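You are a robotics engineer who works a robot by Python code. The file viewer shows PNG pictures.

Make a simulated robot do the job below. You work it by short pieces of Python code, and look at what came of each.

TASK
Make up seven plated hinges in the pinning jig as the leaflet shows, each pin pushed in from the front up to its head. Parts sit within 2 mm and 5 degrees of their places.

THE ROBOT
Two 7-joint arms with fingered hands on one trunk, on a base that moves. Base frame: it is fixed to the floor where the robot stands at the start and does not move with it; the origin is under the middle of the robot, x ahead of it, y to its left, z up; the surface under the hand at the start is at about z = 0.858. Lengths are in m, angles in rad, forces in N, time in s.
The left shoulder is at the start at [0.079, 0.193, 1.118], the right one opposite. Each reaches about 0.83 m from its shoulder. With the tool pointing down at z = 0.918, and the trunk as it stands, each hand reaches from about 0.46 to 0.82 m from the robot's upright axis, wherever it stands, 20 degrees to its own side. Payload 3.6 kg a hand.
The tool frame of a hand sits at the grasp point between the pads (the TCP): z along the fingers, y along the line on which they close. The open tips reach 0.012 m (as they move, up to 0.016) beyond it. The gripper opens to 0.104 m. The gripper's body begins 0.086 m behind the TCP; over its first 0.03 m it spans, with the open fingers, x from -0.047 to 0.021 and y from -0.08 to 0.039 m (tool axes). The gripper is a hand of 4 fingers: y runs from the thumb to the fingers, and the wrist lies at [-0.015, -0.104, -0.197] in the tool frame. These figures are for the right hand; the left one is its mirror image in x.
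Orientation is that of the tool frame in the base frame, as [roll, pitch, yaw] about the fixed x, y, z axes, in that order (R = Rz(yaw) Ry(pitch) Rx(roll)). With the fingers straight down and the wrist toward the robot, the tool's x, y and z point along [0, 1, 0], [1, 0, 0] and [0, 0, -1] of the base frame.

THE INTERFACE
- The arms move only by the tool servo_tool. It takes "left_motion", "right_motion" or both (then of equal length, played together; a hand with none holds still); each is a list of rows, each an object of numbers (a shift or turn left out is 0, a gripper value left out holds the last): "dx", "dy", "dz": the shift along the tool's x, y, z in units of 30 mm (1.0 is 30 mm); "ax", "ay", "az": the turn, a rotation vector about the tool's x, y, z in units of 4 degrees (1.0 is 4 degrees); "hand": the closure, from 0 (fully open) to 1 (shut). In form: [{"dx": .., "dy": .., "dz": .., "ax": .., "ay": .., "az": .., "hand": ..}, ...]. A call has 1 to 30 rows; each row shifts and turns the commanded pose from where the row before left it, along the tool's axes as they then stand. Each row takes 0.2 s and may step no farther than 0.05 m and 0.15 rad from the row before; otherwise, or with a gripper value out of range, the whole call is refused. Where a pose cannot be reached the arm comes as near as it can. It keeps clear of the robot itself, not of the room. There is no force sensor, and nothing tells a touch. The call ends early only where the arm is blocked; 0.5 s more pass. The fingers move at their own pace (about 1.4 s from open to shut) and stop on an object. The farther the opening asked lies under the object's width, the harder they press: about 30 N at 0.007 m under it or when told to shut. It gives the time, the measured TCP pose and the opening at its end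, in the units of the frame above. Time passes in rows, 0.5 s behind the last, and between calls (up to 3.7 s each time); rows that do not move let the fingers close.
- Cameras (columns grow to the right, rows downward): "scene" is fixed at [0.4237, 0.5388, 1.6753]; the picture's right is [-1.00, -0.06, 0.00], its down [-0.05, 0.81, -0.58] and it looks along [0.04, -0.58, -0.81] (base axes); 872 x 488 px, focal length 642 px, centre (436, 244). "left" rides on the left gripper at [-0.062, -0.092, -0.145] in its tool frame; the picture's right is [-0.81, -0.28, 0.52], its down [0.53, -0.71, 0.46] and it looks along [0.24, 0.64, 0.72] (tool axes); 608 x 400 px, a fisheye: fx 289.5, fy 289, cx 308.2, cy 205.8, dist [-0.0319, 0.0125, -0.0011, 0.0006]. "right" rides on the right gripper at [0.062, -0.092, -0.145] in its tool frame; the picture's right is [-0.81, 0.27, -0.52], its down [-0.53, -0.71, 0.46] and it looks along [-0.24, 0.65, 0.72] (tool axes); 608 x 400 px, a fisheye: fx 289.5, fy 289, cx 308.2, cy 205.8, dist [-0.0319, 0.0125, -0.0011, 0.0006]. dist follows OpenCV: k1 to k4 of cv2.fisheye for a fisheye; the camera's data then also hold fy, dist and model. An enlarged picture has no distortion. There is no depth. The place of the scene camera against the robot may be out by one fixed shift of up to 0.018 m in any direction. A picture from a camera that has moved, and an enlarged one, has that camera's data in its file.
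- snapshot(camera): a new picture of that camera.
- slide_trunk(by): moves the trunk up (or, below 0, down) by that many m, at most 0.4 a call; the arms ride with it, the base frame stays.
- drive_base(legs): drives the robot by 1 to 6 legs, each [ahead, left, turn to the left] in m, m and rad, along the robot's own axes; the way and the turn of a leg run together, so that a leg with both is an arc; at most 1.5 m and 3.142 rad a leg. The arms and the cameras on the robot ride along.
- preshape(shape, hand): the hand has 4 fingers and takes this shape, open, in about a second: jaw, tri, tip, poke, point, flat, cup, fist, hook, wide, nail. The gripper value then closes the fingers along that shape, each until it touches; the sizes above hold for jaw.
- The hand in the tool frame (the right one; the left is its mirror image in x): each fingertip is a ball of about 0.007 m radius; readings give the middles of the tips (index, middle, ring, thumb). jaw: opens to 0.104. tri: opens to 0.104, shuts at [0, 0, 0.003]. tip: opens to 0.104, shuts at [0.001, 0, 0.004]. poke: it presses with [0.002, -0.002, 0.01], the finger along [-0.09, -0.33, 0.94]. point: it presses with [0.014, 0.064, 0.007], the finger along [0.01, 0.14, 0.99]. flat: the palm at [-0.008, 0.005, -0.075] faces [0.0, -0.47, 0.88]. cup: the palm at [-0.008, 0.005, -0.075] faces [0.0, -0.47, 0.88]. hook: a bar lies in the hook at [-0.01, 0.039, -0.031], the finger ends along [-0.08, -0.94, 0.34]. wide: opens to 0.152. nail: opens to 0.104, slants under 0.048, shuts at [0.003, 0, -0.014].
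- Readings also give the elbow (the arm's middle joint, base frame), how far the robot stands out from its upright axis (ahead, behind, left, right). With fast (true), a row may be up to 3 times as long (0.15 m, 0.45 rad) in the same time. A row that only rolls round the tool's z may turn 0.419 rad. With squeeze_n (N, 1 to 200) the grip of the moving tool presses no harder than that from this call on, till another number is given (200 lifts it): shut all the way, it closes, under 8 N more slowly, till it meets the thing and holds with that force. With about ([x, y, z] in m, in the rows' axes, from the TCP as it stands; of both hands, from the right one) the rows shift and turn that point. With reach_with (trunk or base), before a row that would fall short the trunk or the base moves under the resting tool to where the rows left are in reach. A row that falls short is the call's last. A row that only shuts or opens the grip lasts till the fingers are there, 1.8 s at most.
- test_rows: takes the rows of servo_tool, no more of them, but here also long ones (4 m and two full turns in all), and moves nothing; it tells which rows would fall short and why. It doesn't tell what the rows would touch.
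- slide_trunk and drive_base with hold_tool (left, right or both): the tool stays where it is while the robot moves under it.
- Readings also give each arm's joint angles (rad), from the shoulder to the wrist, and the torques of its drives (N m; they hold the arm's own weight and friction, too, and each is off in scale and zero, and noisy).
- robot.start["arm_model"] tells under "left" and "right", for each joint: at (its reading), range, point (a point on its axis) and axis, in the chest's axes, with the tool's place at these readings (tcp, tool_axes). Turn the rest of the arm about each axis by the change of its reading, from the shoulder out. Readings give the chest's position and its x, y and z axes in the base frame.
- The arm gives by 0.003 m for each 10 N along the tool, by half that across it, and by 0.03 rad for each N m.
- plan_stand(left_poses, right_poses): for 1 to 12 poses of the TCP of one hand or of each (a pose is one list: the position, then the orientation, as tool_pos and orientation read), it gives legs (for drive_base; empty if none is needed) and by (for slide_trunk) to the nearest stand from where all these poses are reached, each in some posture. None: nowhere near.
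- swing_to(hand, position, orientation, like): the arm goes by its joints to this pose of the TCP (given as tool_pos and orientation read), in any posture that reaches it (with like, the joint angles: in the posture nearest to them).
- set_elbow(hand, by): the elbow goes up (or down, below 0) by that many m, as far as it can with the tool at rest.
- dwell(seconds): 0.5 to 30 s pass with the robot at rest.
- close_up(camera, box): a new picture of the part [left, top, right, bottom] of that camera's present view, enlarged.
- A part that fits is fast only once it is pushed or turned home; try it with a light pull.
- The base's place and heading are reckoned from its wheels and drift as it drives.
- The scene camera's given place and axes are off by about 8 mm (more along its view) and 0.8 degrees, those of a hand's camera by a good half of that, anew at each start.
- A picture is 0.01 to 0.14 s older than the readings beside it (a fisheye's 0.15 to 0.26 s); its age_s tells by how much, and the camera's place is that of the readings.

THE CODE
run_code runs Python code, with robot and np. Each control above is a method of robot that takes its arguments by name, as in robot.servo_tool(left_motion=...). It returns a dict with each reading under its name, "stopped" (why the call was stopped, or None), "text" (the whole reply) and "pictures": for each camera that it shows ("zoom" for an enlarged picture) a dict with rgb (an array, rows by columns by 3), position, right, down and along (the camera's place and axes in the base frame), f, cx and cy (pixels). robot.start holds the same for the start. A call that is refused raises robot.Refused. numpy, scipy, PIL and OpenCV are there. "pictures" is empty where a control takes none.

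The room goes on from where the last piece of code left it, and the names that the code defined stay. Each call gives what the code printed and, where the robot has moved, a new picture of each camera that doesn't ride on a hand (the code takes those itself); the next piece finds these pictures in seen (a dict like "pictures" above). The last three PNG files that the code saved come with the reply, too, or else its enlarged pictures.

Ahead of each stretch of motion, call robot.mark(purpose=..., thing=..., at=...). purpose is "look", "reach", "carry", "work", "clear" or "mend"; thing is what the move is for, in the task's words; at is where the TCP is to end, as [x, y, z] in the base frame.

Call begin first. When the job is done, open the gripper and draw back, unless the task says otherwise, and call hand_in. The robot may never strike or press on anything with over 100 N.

Request:
begin()

```text
The code runs in /workdir/runs/start0.
time_s: 0.0
left_tool_pos: [0.5386, 0.2215, 1.0868]
left_orientation: [-3.142, -0.001, 1.57]
left_grip_width: 0.104
left_shape: jaw
left_fingertips: [[-0.0057, 0.058, 0.0023], [0.0113, 0.06, 0.0036], [0.0271, 0.0598, 0.0005], [0.0001, -0.0587, 0.0015]]
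left_joint angles: [1.826, 0.744, -0.56, 1.909, 1.004, -1.974, 0.702]
left_joint torques: [13.35, 1.88, 5.46, -0.34, -0.41, 0.4, 0.1]
left_elbow: [0.3143, 0.3932, 1.07]
right_tool_pos: [0.4817, -0.1969, 1.1044]
right_orientation: [3.141, 0.0, 1.571]
right_grip_width: 0.1037
right_shape: jaw
right_fingertips: [[0.0056, 0.0572, 0.0029], [-0.0104, 0.0587, 0.0042], [-0.028, 0.0596, 0.0], [0.0002, -0.0591, 0.002]]
right_joint angles: [1.983, 0.845, -0.698, 2.096, -1.913, 1.991, -2.189]
right_joint torques: [11.74, 0.22, 4.37, -0.32, -0.24, -0.55, 0.06]
right_elbow: [0.2989, -0.4151, 1.107]
trunk travel left (down, up): [-0.35, 0.186]
robot x, y, heading: [-0.0038, 0.0024, 0.005]
stands out: [0.615, 0.273, 0.471, 0.491]
chest position: [0.0618, 0.0001, 1.1281]
chest axes: [[0.8515, 0.0, -0.5243], [0.0, 1.0, 0.0], [0.5243, 0.0, 0.8515]]
at 0 s; pictures: scene
```

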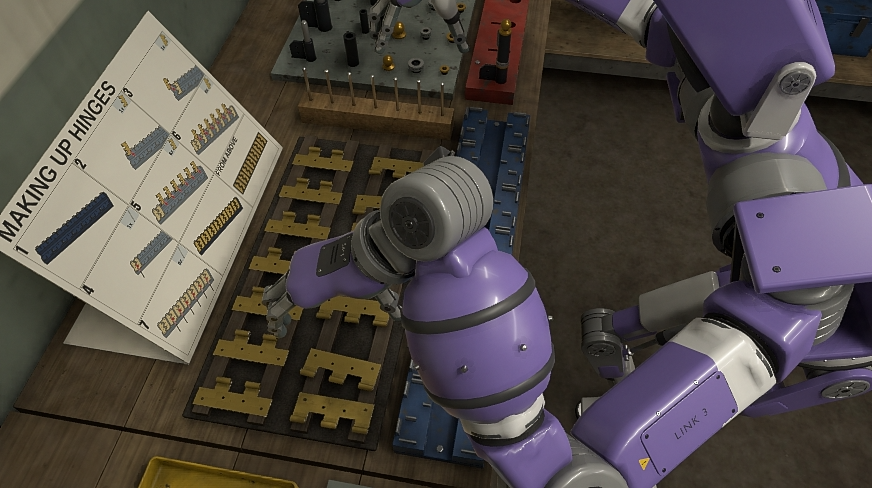

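```python
from PIL import Image
import cv2
def save(p,name):
    Image.fromarray(p['rgb']).save(name)
print(robot.start.keys())
print({k:v for k,v in robot.start['pictures']['scene'].items() if k!='rgb'})
r=robot.close_up(camera='scene',box=[0,0,300,380]); z=r['pictures']['zoom']; save(z,'leaflet.png'); print({k:v for k,v in z.items() if k!='rgb'}, z['rgb'].shape)
r=robot.snapshot(camera='left'); print(r['pictures'].keys()); L=r['pictures']['left']; save(L,'L.png'); print({k:v for k,v in L.items() if k!='rgb'})
r=robot.snapshot(camera='right'); R=r['pictures']['right']; save(R,'R.png'); print({k:v for k,v in R.items() if k!='rgb'})
```

```text
dict_keys(['stopped', 'text', 'time_s', 'left_tool_pos', 'left_orientation', 'left_grip_width', 'left_shape', 'left_fingertips', 'left_joint angles', 'left_joint torques', 'left_elbow', 'right_tool_pos', 'right_orientation', 'right_grip_width', 'right_shape', 'right_fingertips', 'right_joint angles', 'right_joint torques', 'right_elbow', 'trunk travel left (down, up)', 'robot x, y, heading', 'stands out', 'chest position', 'chest axes', 'pictures', 'arm_model'])
{'position': array([0.4237, 0.5388, 1.6753]), 'right': array([-0.998 , -0.0636,  0.    ]), 'down': array([-0.0516,  0.8094, -0.5849]), 'along': array([ 0.0372, -0.5838, -0.8111]), 'f': 641.9, 'cx': 436.0, 'cy': 244.0, 'age_s': 0.022}
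{'position': array([0.4237, 0.5388, 1.6753]), 'right': array([-0.998 , -0.0636,  0.    ]), 'down': array([-0.0516,  0.8094, -0.5849]), 'along': array([ 0.0372, -0.5838, -0.8111]), 'f': 824.4, 'cx': 559.9, 'cy': 313.3, 'age_s': 0.022} (488, 872, 3)
dict_keys(['left'])
{'position': array([0.4481, 0.1583, 1.2306]), 'right': array([-0.2746, -0.8109, -0.5168]), 'down': array([-0.7131,  0.5322, -0.4563]), 'along': array([ 0.6451,  0.2433, -0.7244]), 'f': 289.5, 'cx': 308.2, 'cy': 205.8, 'fy': 289.0, 'dist': array([-0.0319,  0.0125, -0.0011,  0.0006]), 'model': 'fisheye', 'age_s': 0.249}
{'position': array([ 0.3895, -0.1348,  1.2493]), 'right': array([ 0.2745, -0.8092,  0.5196]), 'down': array([-0.7121, -0.5341, -0.4555]), 'along': array([ 0.6461, -0.245 , -0.7229]), 'f': 289.5, 'cx': 308.2, 'cy': 205.8, 'fy': 289.0, 'dist': array([-0.0319,  0.0125, -0.0011,  0.0006]), 'model': 'fisheye', 'age_s': 0.166}
at 0 s; pictures: leaflet.png, L.png, R.png
```

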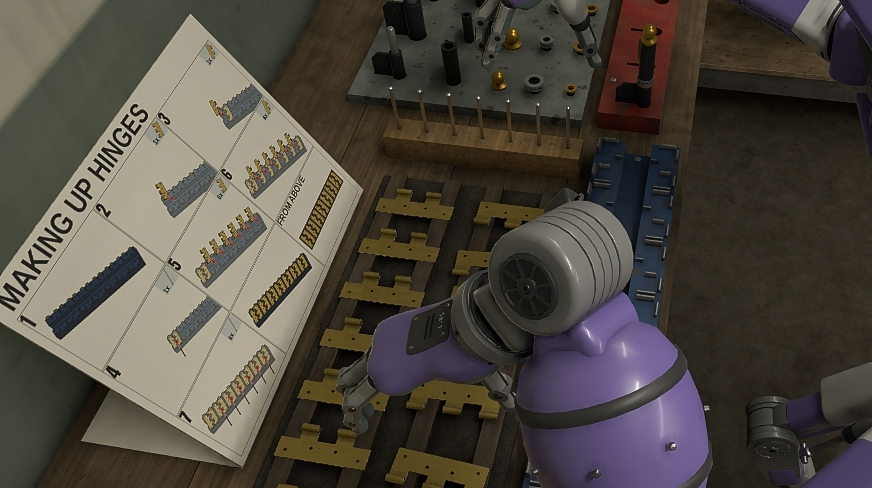

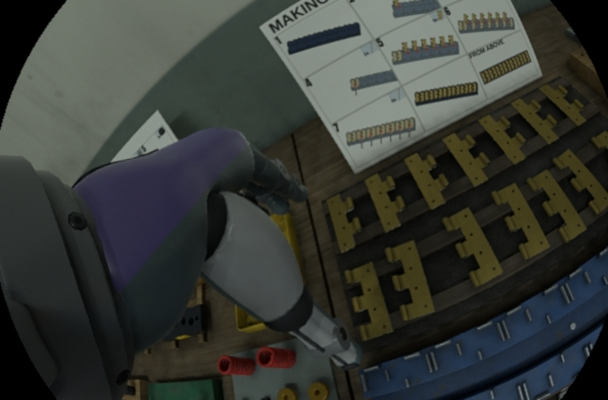

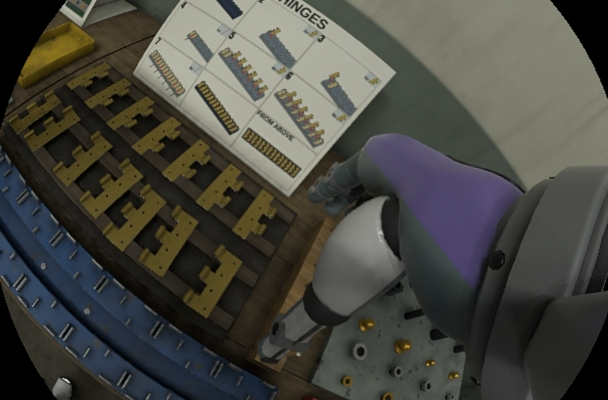

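```python
def cu(cam,box,name=None):
    r=robot.close_up(camera=cam,box=list(map(float,box))); z=r['pictures']['zoom']
    if name: save(z,name)
    return z
z=cu('scene',[10,170,190,270],'a.png')
z=cu('scene',[100,20,280,180],'b.png')
z=cu('scene',[110,130,290,350],'c.png')
```

```text
at 0 s; pictures: a.png, b.png, c.png
```

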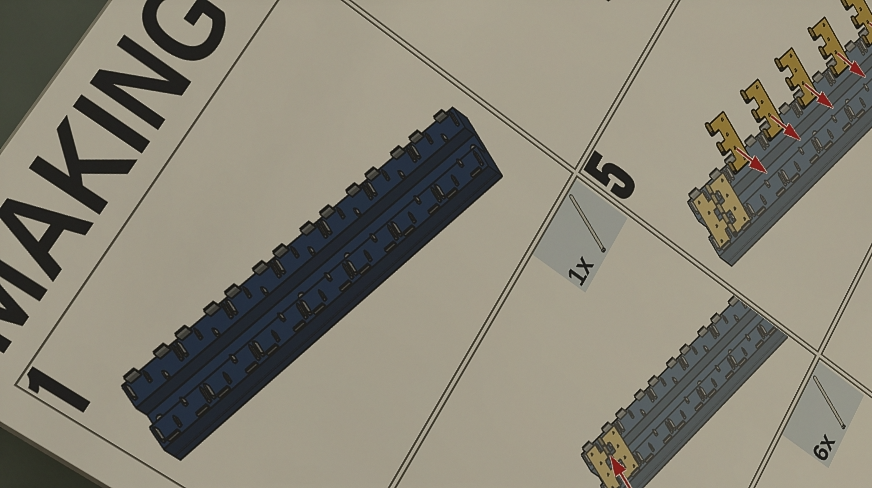

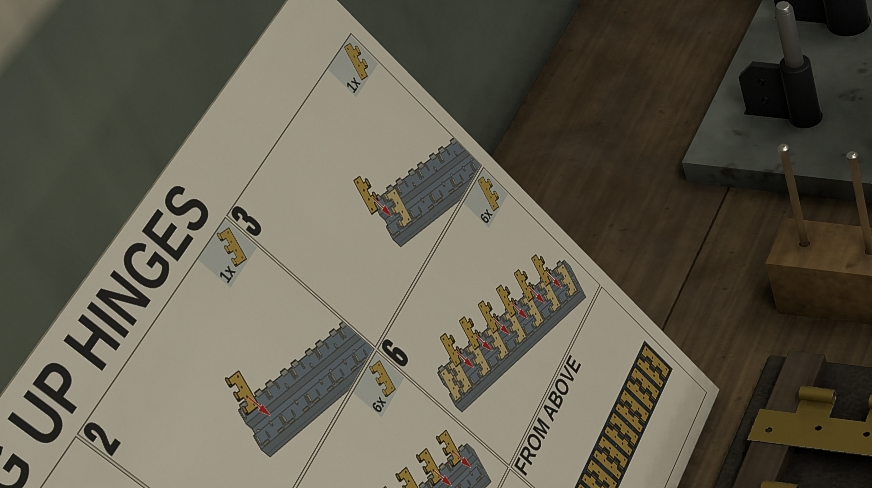

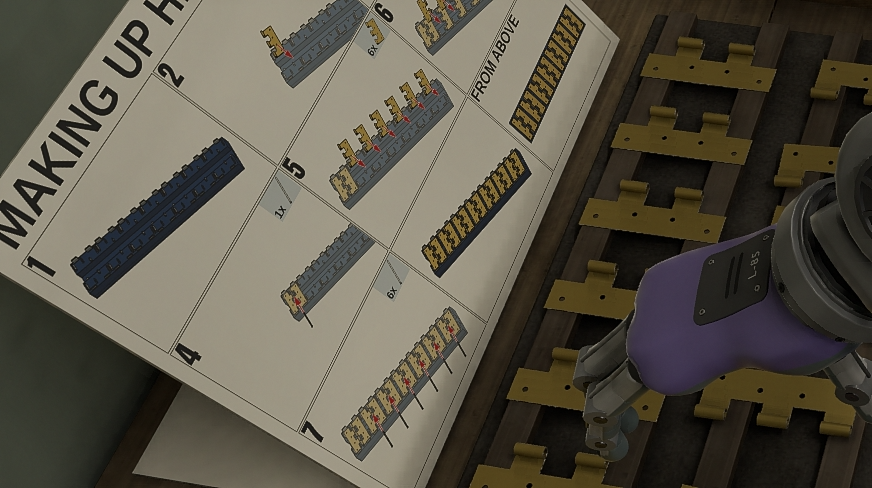

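```python
z=cu('right',[140,0,400,200],'a.png');print({k:v for k,v in z.items() if k!='rgb'}, z['rgb'].shape)
z=cu('left',[260,0,550,180],'b.png')
```

```text
{'position': array([ 0.3895, -0.1348,  1.2493]), 'right': array([ 0.2745, -0.8092,  0.5196]), 'down': array([-0.7121, -0.5341, -0.4555]), 'along': array([ 0.6461, -0.245 , -0.7229]), 'f': 478.3, 'cx': 410.8, 'cy': 560.6, 'age_s': 0.166} (608, 608, 3)
at 0 s; pictures: a.png, b.png
```

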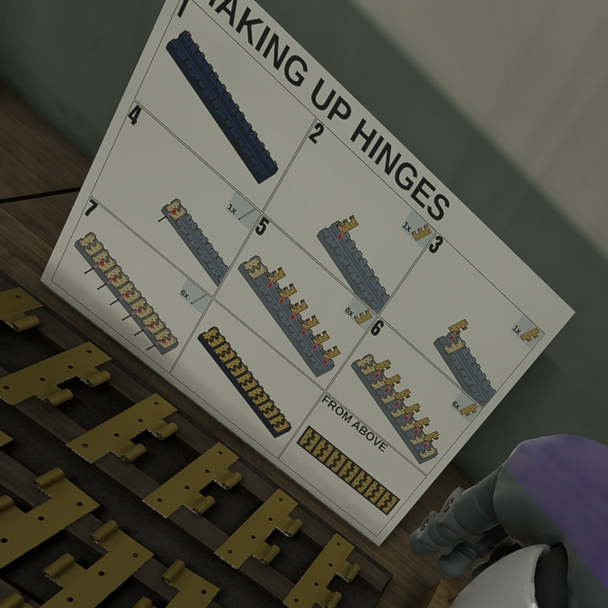

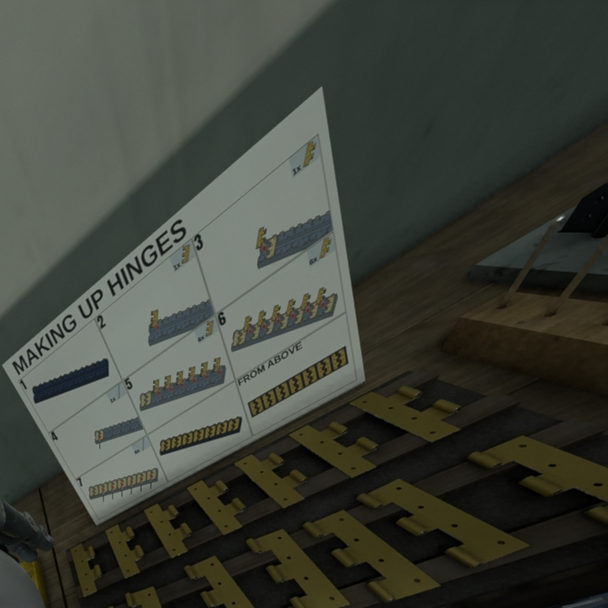

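```python
def mosaic(x0,y0,x1,y1,S=6):
    base=robot.start['pictures']['scene']
    out=np.zeros((int((y1-y0)*S),int((x1-x0)*S),3),np.uint8)
    w,h=872/S,488/S
    for yy in np.arange(y0,y1,h-6):
        for xx in np.arange(x0,x1,w-6):
            xa=min(xx,872-w); ya=min(yy,488-h)
            z=cu('scene',[xa,ya,xa+w,ya+h])
            s=z['f']/base['f']
            # zoom px -> orig px: u=(uz-cxz)/s+cx
            M=np.array([[S/s,0,((-z['cx'])/s+base['cx']-x0)*S],[0,S/s,((-z['cy'])/s+base['cy']-y0)*S]])
            wimg=cv2.warpAffine(z['rgb'],M,(out.shape[1],out.shape[0]))
            m=cv2.warpAffine(np.full(z['rgb'].shape[:2],255,np.uint8),M,(out.shape[1],out.shape[0]))==255
            out[m]=wimg[m]
    return out
import time
t=time.time()
MS=mosaic(0,0,560,488)
print(time.time()-t, MS.shape)
Image.fromarray(MS).save('mos.png')
```

```text
26.74977684020996 (2928, 3360, 3)
at 0 s; pictures: 042_zoom.png, 043_zoom.png, 044_zoom.png
```

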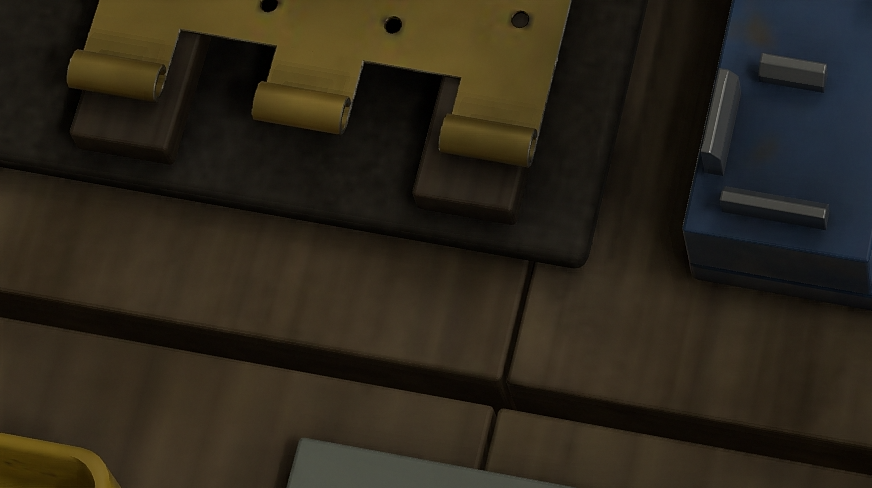

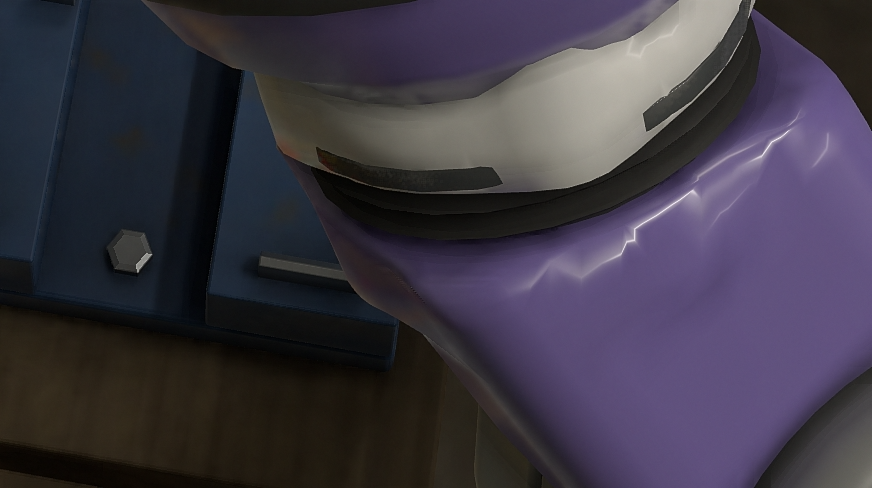

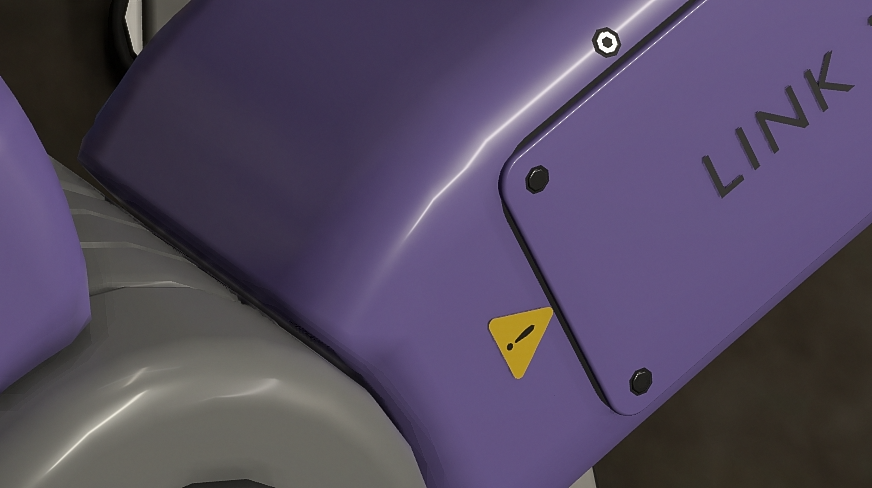

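```python
src=np.float32([[-22,234],[148,11],[281,148],[189,363]])*6
W,H=2100,1500
Hm=cv2.getPerspectiveTransform(src,np.float32([[0,0],[W,0],[W,H],[0,H]]))
LF=cv2.warpPerspective(MS,Hm,(W,H),flags=cv2.INTER_CUBIC)
LF=np.clip(LF*1.5,0,255).astype(np.uint8)
Image.fromarray(LF[100:1050,:1400]).save('a.png')
Image.fromarray(LF[100:1050,700:]).save('b.png')
Image.fromarray(LF[950:,:]).save('c.png')
```

```text
at 0 s; pictures: a.png, b.png
```

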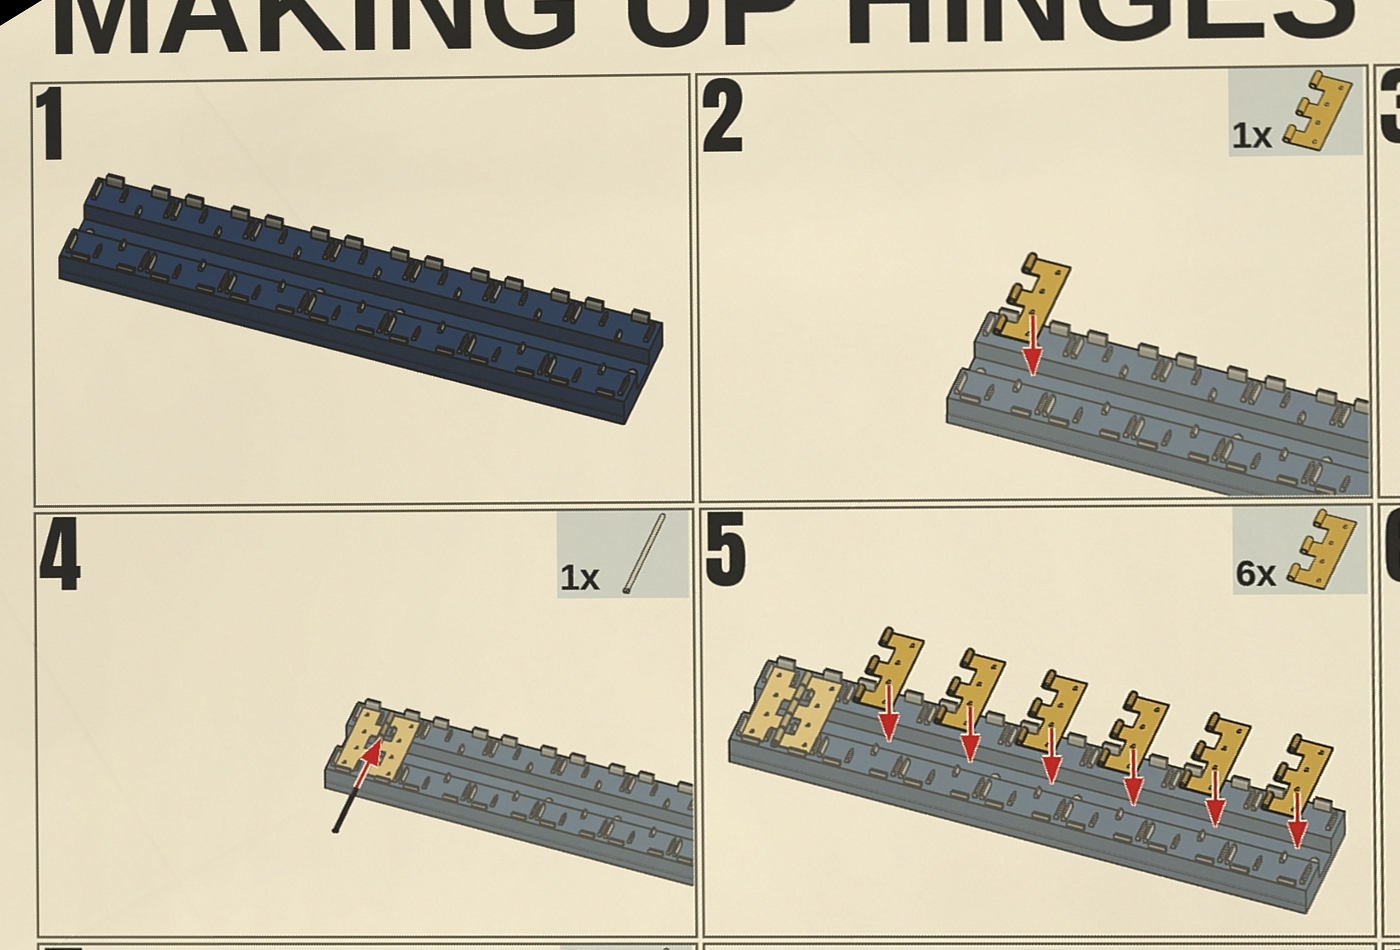

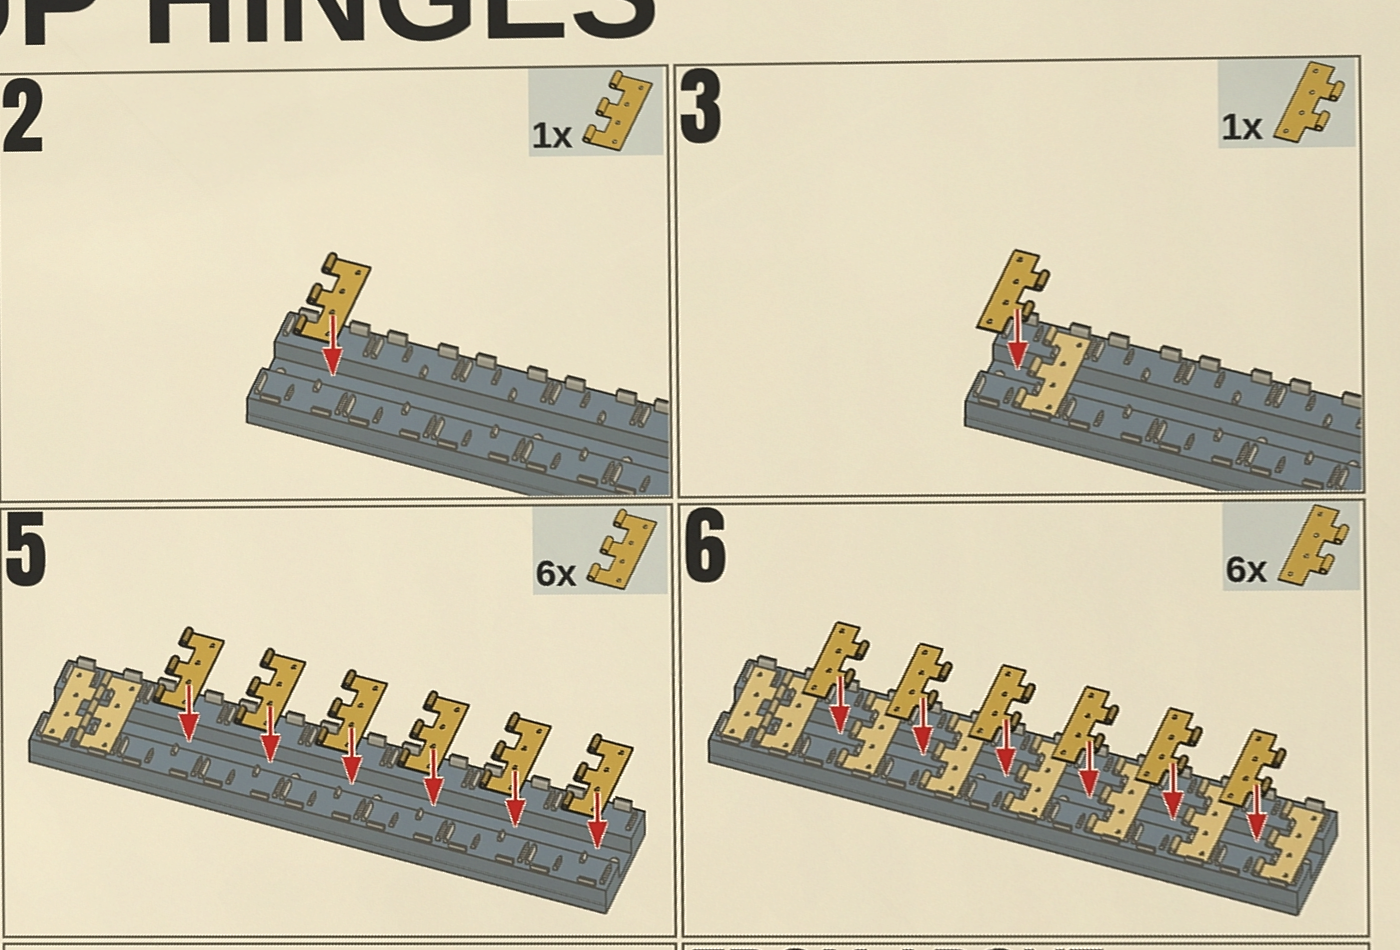

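```python
Image.fromarray(LF[1000:,:1400]).save('a.png')
Image.fromarray(cv2.resize(LF[1030:1470,1380:2080],None,fx=2,fy=2,interpolation=cv2.INTER_CUBIC)).save('b.png')
def gam(im,g=0.7): return (255*(im/255.)**g).astype(np.uint8)
Image.fromarray(gam(MS[300:1500,1700:3300])).save('c.png')
```

```text
at 0 s; pictures: a.png, b.png, c.png
```

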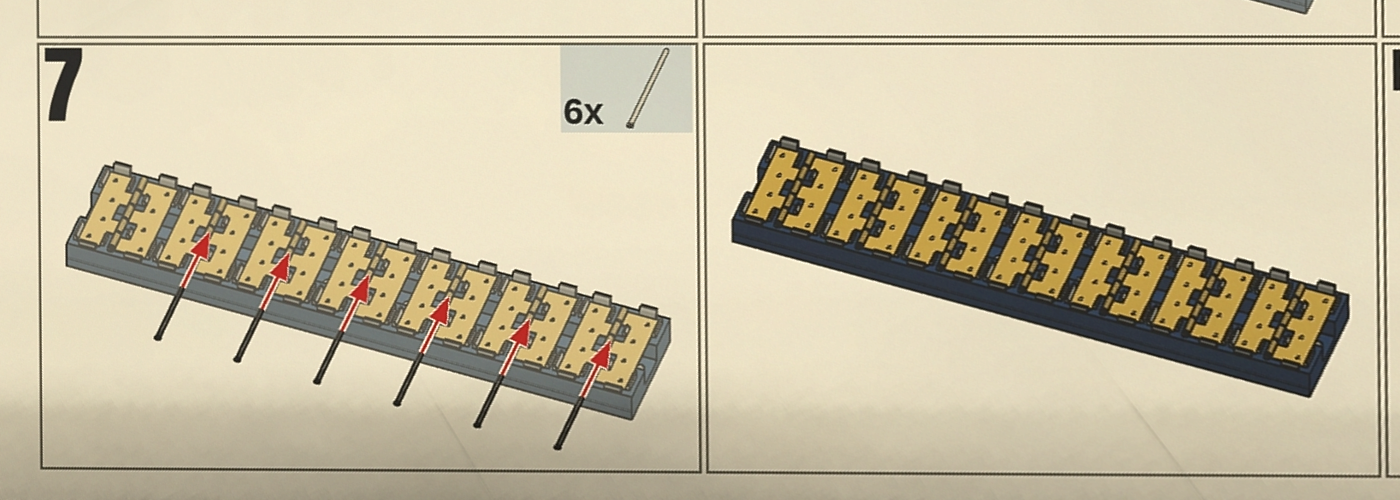

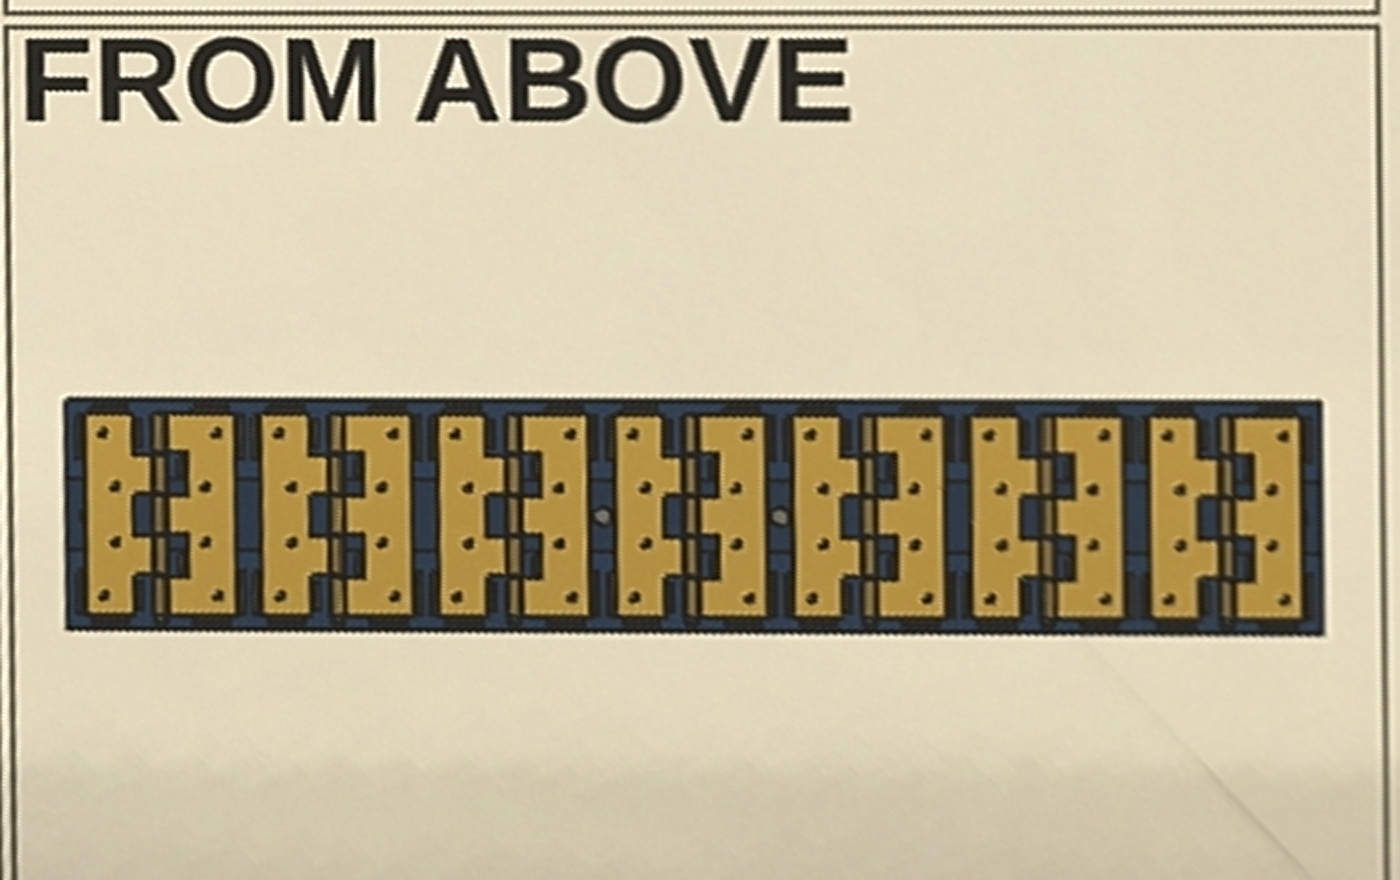

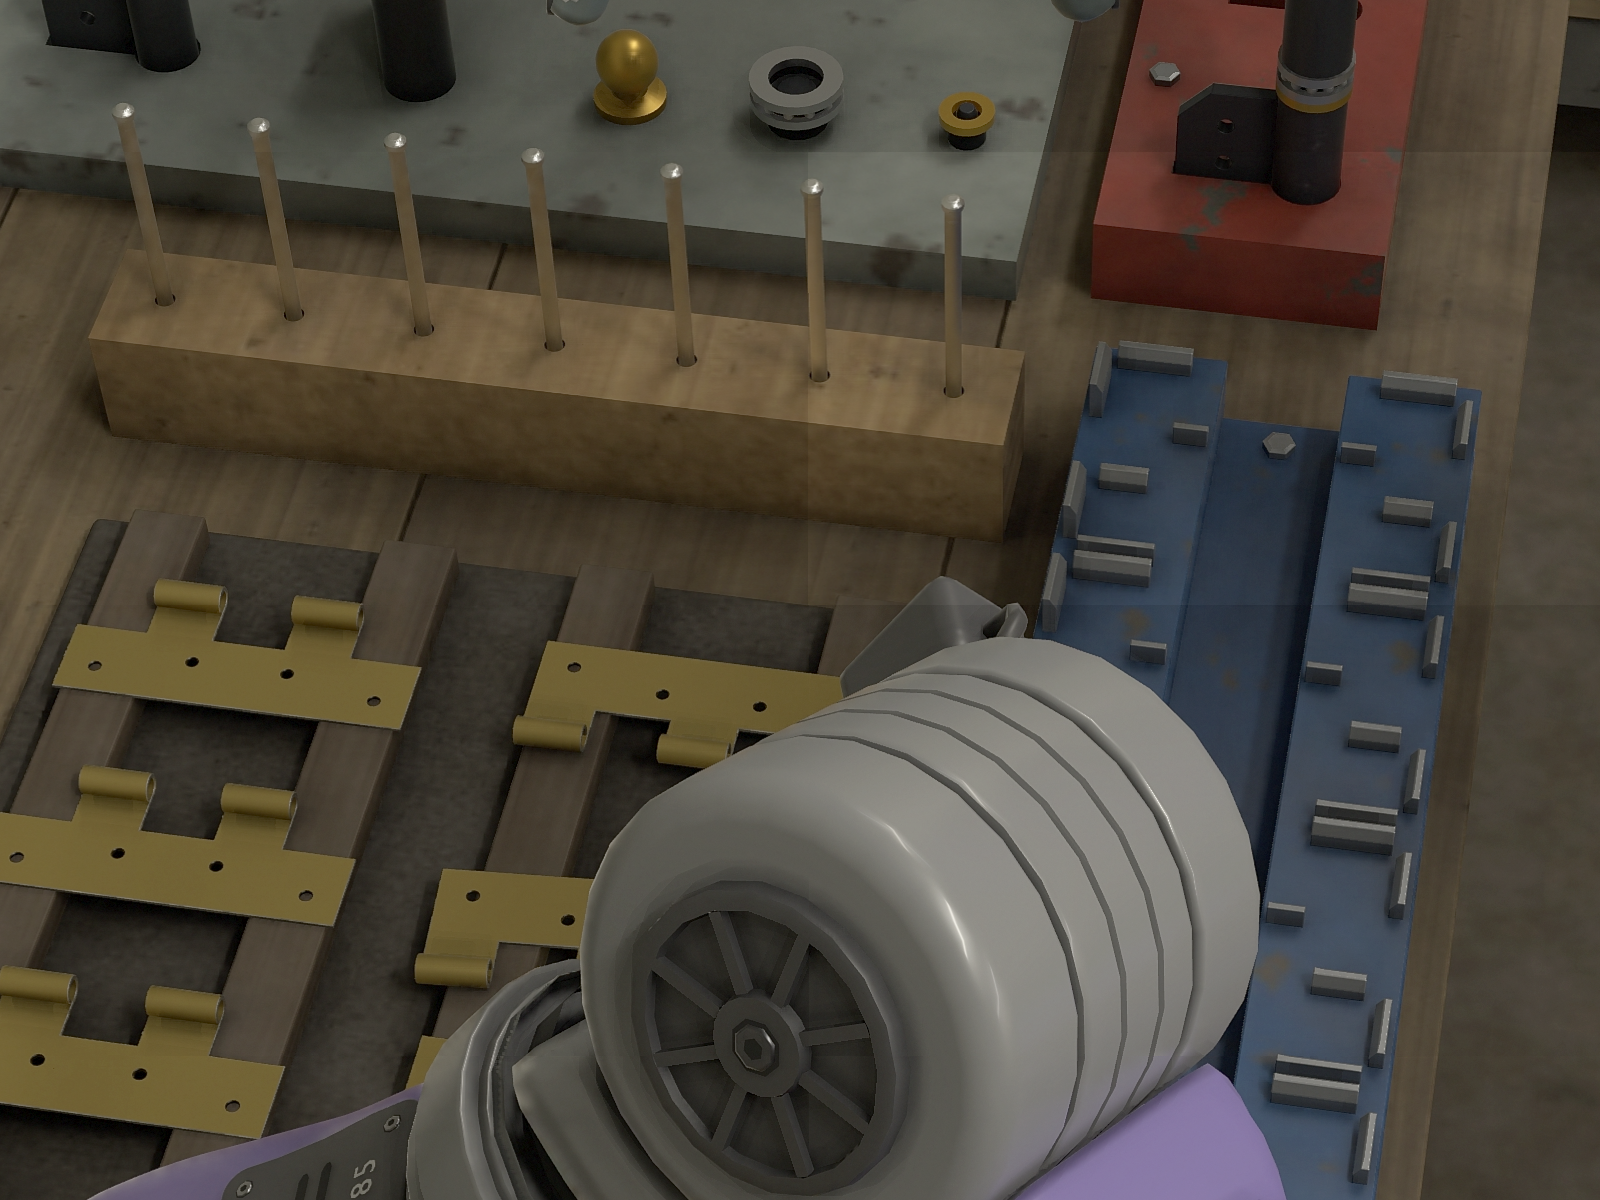

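```python
Image.fromarray(gam(MS[1650:2850,1050:2650])).save('a.png')
Image.fromarray(gam(MS[2000:2900,2200:3100])).save('b.png')
print(robot.start['arm_model'])
print(robot.start['text'])
```

```text
{'left': {'at': [1.82509, 0.74316, -0.56043, 1.90852, 1.00374, -1.97362, 0.7011], 'range': [[-1.15192, 2.96706], [-0.40143, 2.56563], [-2.56563, 2.56563], [0.03491, 2.51327], [-2.86234, 2.86234], [-2.00713, 2.00713], [-3.00197, 3.00197]], 'point': [[0.02, 0.1246, 0.0], [0.02, 0.1926, 0.0], [0.0867, 0.2559, 0.0173], [0.2463, 0.3923, 0.0844], [0.2572, 0.3524, 0.1717], [0.2358, 0.2362, 0.3279], [0.287, 0.2362, 0.3079]], 'axis': [[0.0, -1.0, 0.0], [-0.2516, 0.0, 0.9678], [-0.7127, -0.6766, -0.1853], [0.6884, -0.6238, -0.3702], [0.1089, 0.5934, -0.7975], [-0.2351, -0.7641, -0.6007], [-0.9312, 0.0, 0.3645]], 'slides': [False, False, False, False, False, False, False], 'tcp': [0.4282, 0.2212, 0.2147], 'tool_axes': [[0.0, 1.0, 0.0], [0.8515, 0.0, 0.5244], [0.5244, 0.0, -0.8515]]}, 'right': {'at': [1.98287, 0.84491, -0.69866, 2.09562, -1.91288, 1.99212, -2.18812], 'range': [[-1.15192, 2.96706], [-0.40143, 2.56563], [-2.56563, 2.56563], [0.03491, 2.51327], [-2.86234, 2.86234], [-2.00713, 2.00713], [-3.00197, 3.00197]], 'point': [[0.02, -0.1246, 0.0], [0.02, -0.1926, 0.0], [0.0769, -0.2626, 0.0249], [0.2137, -0.4135, 0.109], [0.2136, -0.3576, 0.1878], [0.1766, -0.2118, 0.3133], [0.2279, -0.2118, 0.2933]], 'axis': [[0.0, -1.0, 0.0], [0.4005, 0.0, -0.9163], [0.6083, -0.7479, 0.2658], [-0.7823, -0.5083, 0.3599], [-0.1888, 0.7442, 0.6407], [-0.2967, 0.5787, -0.7597], [0.9315, 0.0, -0.3638]], 'slides': [False, False, False, False, False, False, False], 'tcp': [0.3691, -0.1968, 0.2003], 'tool_axes': [[-0.0001, 1.0, -0.0002], [0.8511, 0.0002, 0.525], [0.525, -0.0001, -0.8511]]}}
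time_s: 0.0
left_tool_pos: [0.5386, 0.2215, 1.0868]
left_orientation: [-3.142, -0.001, 1.57]
left_grip_width: 0.104
left_shape: jaw
left_fingertips: [[-0.0057, 0.058, 0.0023], [0.0113, 0.06, 0.0036], [0.0271, 0.0598, 0.0005], [0.0001, -0.0587, 0.0015]]
left_joint angles: [1.826, 0.744, -0.56, 1.909, 1.004, -1.974, 0.702]
left_joint torques: [13.35, 1.88, 5.46, -0.34, -0.41, 0.4, 0.1]
left_elbow: [0.3143, 0.3932, 1.07]
right_tool_pos: [0.4817, -0.1969, 1.1044]
right_orientation: [3.141, 0.0, 1.571]
right_grip_width: 0.1037
right_shape: jaw
right_fingertips: [[0.0056, 0.0572, 0.0029], [-0.0104, 0.0587, 0.0042], [-0.028, 0.0596, 0.0], [0.0002, -0.0591, 0.002]]
right_joint angles: [1.983, 0.845, -0.698, 2.096, -1.913, 1.991, -2.189]
right_joint torques: [11.74, 0.22, 4.37, -0.32, -0.24, -0.55, 0.06]
right_elbow: [0.2989, -0.4151, 1.107]
trunk travel left (down, up): [-0.35, 0.186]
robot x, y, heading: [-0.0038, 0.0024, 0.005]
stands out: [0.615, 0.273, 0.471, 0.491]
chest position: [0.0618, 0.0001, 1.1281]
chest axes: [[0.8515, 0.0, -0.5243], [0.0, 1.0, 0.0], [0.5243, 0.0, 0.8515]]
at 0 s; pictures: a.png, b.png
```

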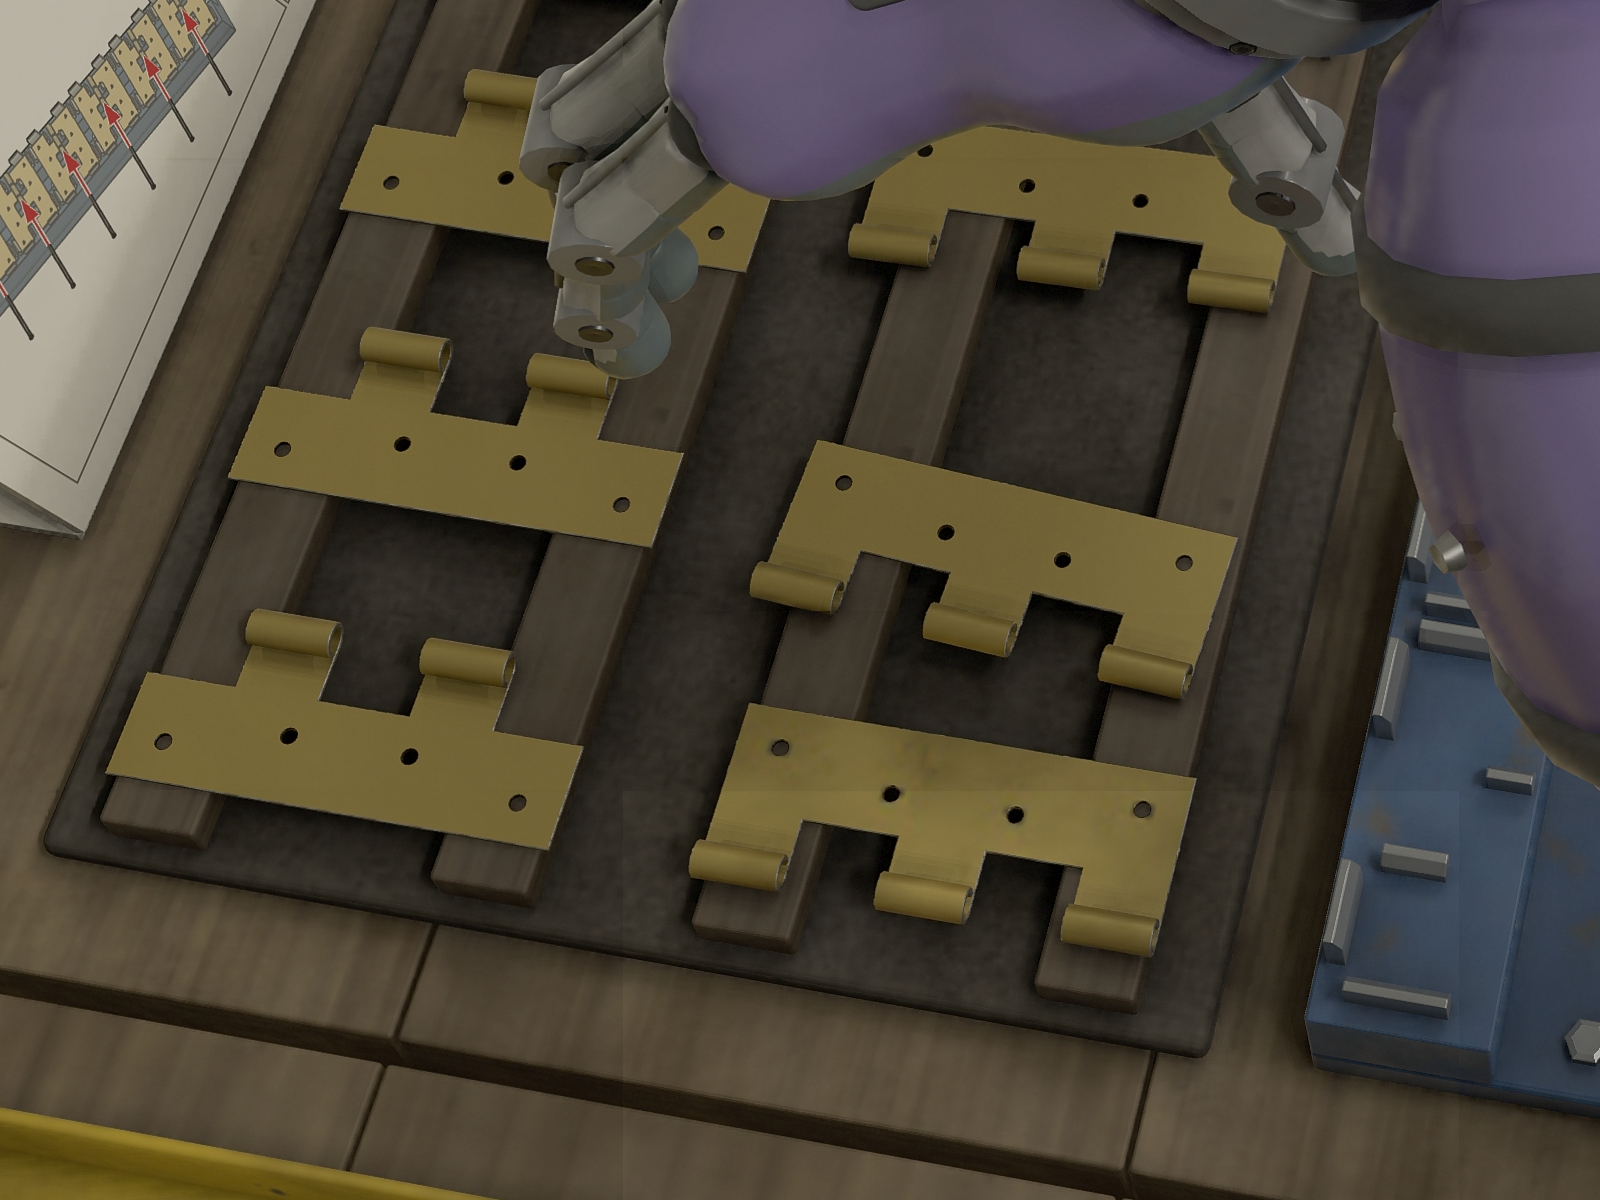

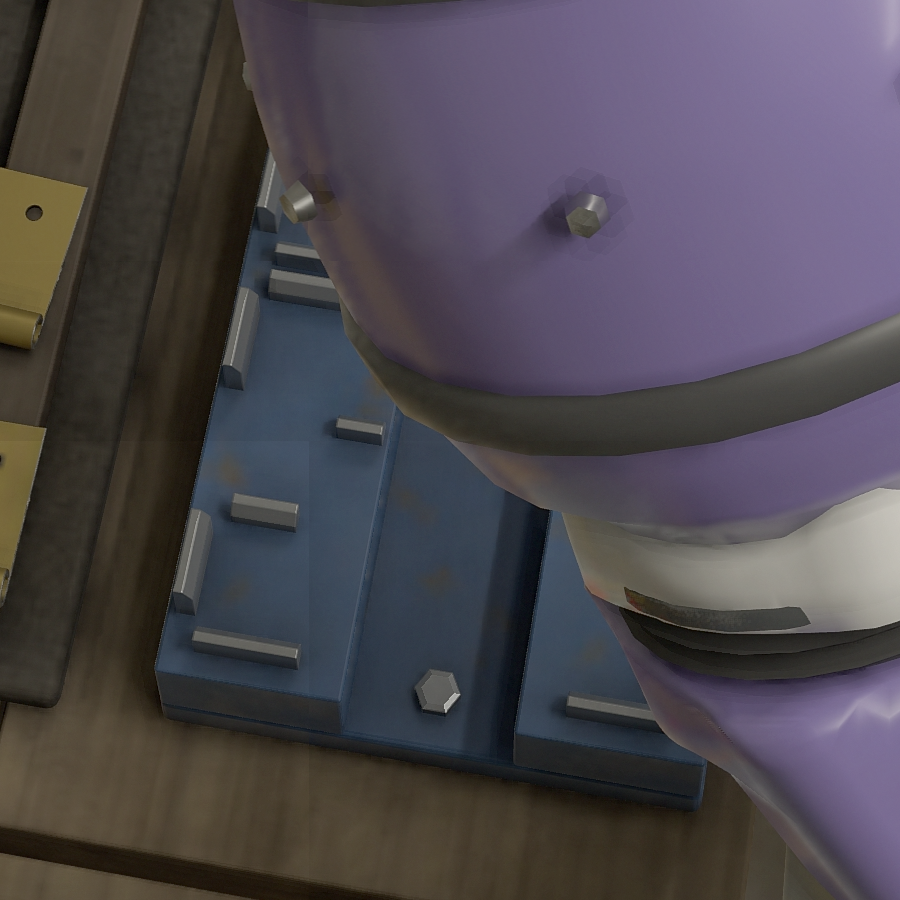

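```python
from scipy.spatial.transform import Rotation as Rot
def camR(c): return np.stack([c['right'],c['down'],c['along']],1)
def proj(c,P):
    P=np.asarray(P,float); q=(P-c['position'])@camR(c)
    if c.get('model')=='fisheye':
        r=np.hypot(q[...,0],q[...,1]); th=np.arctan2(r,q[...,2]); k=c['dist']
        td=th*(1+k[0]*th**2+k[1]*th**4+k[2]*th**6+k[3]*th**8); s=td/np.maximum(r,1e-9)
        return np.stack([c['f']*q[...,0]*s+c['cx'],c['fy']*q[...,1]*s+c['cy']],-1)
    zz=np.where(q[...,2]>1e-4,q[...,2],1e-4)
    return np.stack([c['f']*q[...,0]/zz+c['cx'],c['f']*q[...,1]/zz+c['cy']],-1)
def ray(c,uv):
    u,v=uv
    if c.get('model')=='fisheye':
        x=(u-c['cx'])/c['f']; y=(v-c['cy'])/c['fy']; td=np.hypot(x,y); k=c['dist']; th=td
        for _ in range(20): th=td/(1+k[0]*th**2+k[1]*th**4+k[2]*th**6+k[3]*th**8)
        d=np.array([x/max(td,1e-9)*np.sin(th),y/max(td,1e-9)*np.sin(th),np.cos(th)])
    else: d=np.array([(u-c['cx'])/c['f'],(v-c['cy'])/c['f'],1])
    d=camR(c)@d; return d/np.linalg.norm(d)
def onz(c,uv,z):
    d=ray(c,uv); return c['position']+d*(z-c['position'][2])/d[2]
SC=dict(robot.start['pictures']['scene'])
SCM=dict(SC); SCM.update(f=SC['f']*6,cx=SC['cx']*6,cy=SC['cy']*6,rgb=MS)
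def ortho(cs,z,x0,x1,y0,y1,res=0.0005):
    # picture: right=-y, down=-x
    xs=np.arange(x1,x0,-res); ys=np.arange(y1,y0,-res)
    X,Y=np.meshgrid(xs,ys,indexing='ij'); P=np.stack([X,Y,np.full_like(X,z)],-1)
    out=np.zeros(X.shape+(3,),np.uint8)
    if isinstance(cs,dict): cs=[cs]
    for c in cs:
        uv=proj(c,P).astype(np.float32); h,w=c['rgb'].shape[:2]
        m=(uv[...,0]>=0)&(uv[...,0]<w-1)&(uv[...,1]>=0)&(uv[...,1]<h-1)
        im=cv2.remap(c['rgb'],uv[...,0],uv[...,1],cv2.INTER_LINEAR)
        out[m]=im[m]
    return out
def grid(im,x1,y1,res,step=0.05):
    im=im.copy(); h,w=im.shape[:2]
    for x in np.arange(np.floor(x1/step)*step,x1-h*res,-step):
        v=int(round((x1-x)/res)); cv2.line(im,(0,v),(12,v),(255,255,0),1); cv2.putText(im,'%.3f'%x,(14,v+4),0,0.45,(255,255,0),1)
    for y in np.arange(np.floor(y1/step)*step,y1-w*res,-step):
        u=int(round((y1-y)/res)); cv2.line(im,(u,0),(u,12),(255,255,0),1); cv2.putText(im,'%.3f'%y,(u-20,26),0,0.45,(255,255,0),1)
    return im
for nm,c in (('a',SCM),('b',L),('c',R)):
    Image.fromarray(grid(gam(ortho(c,0.875,0.25,0.80,-0.42,0.40,0.0006)),0.80,0.40,0.0006)).save(nm+'.png')
```

```text
at 0 s; pictures: a.png, b.png, c.png
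```

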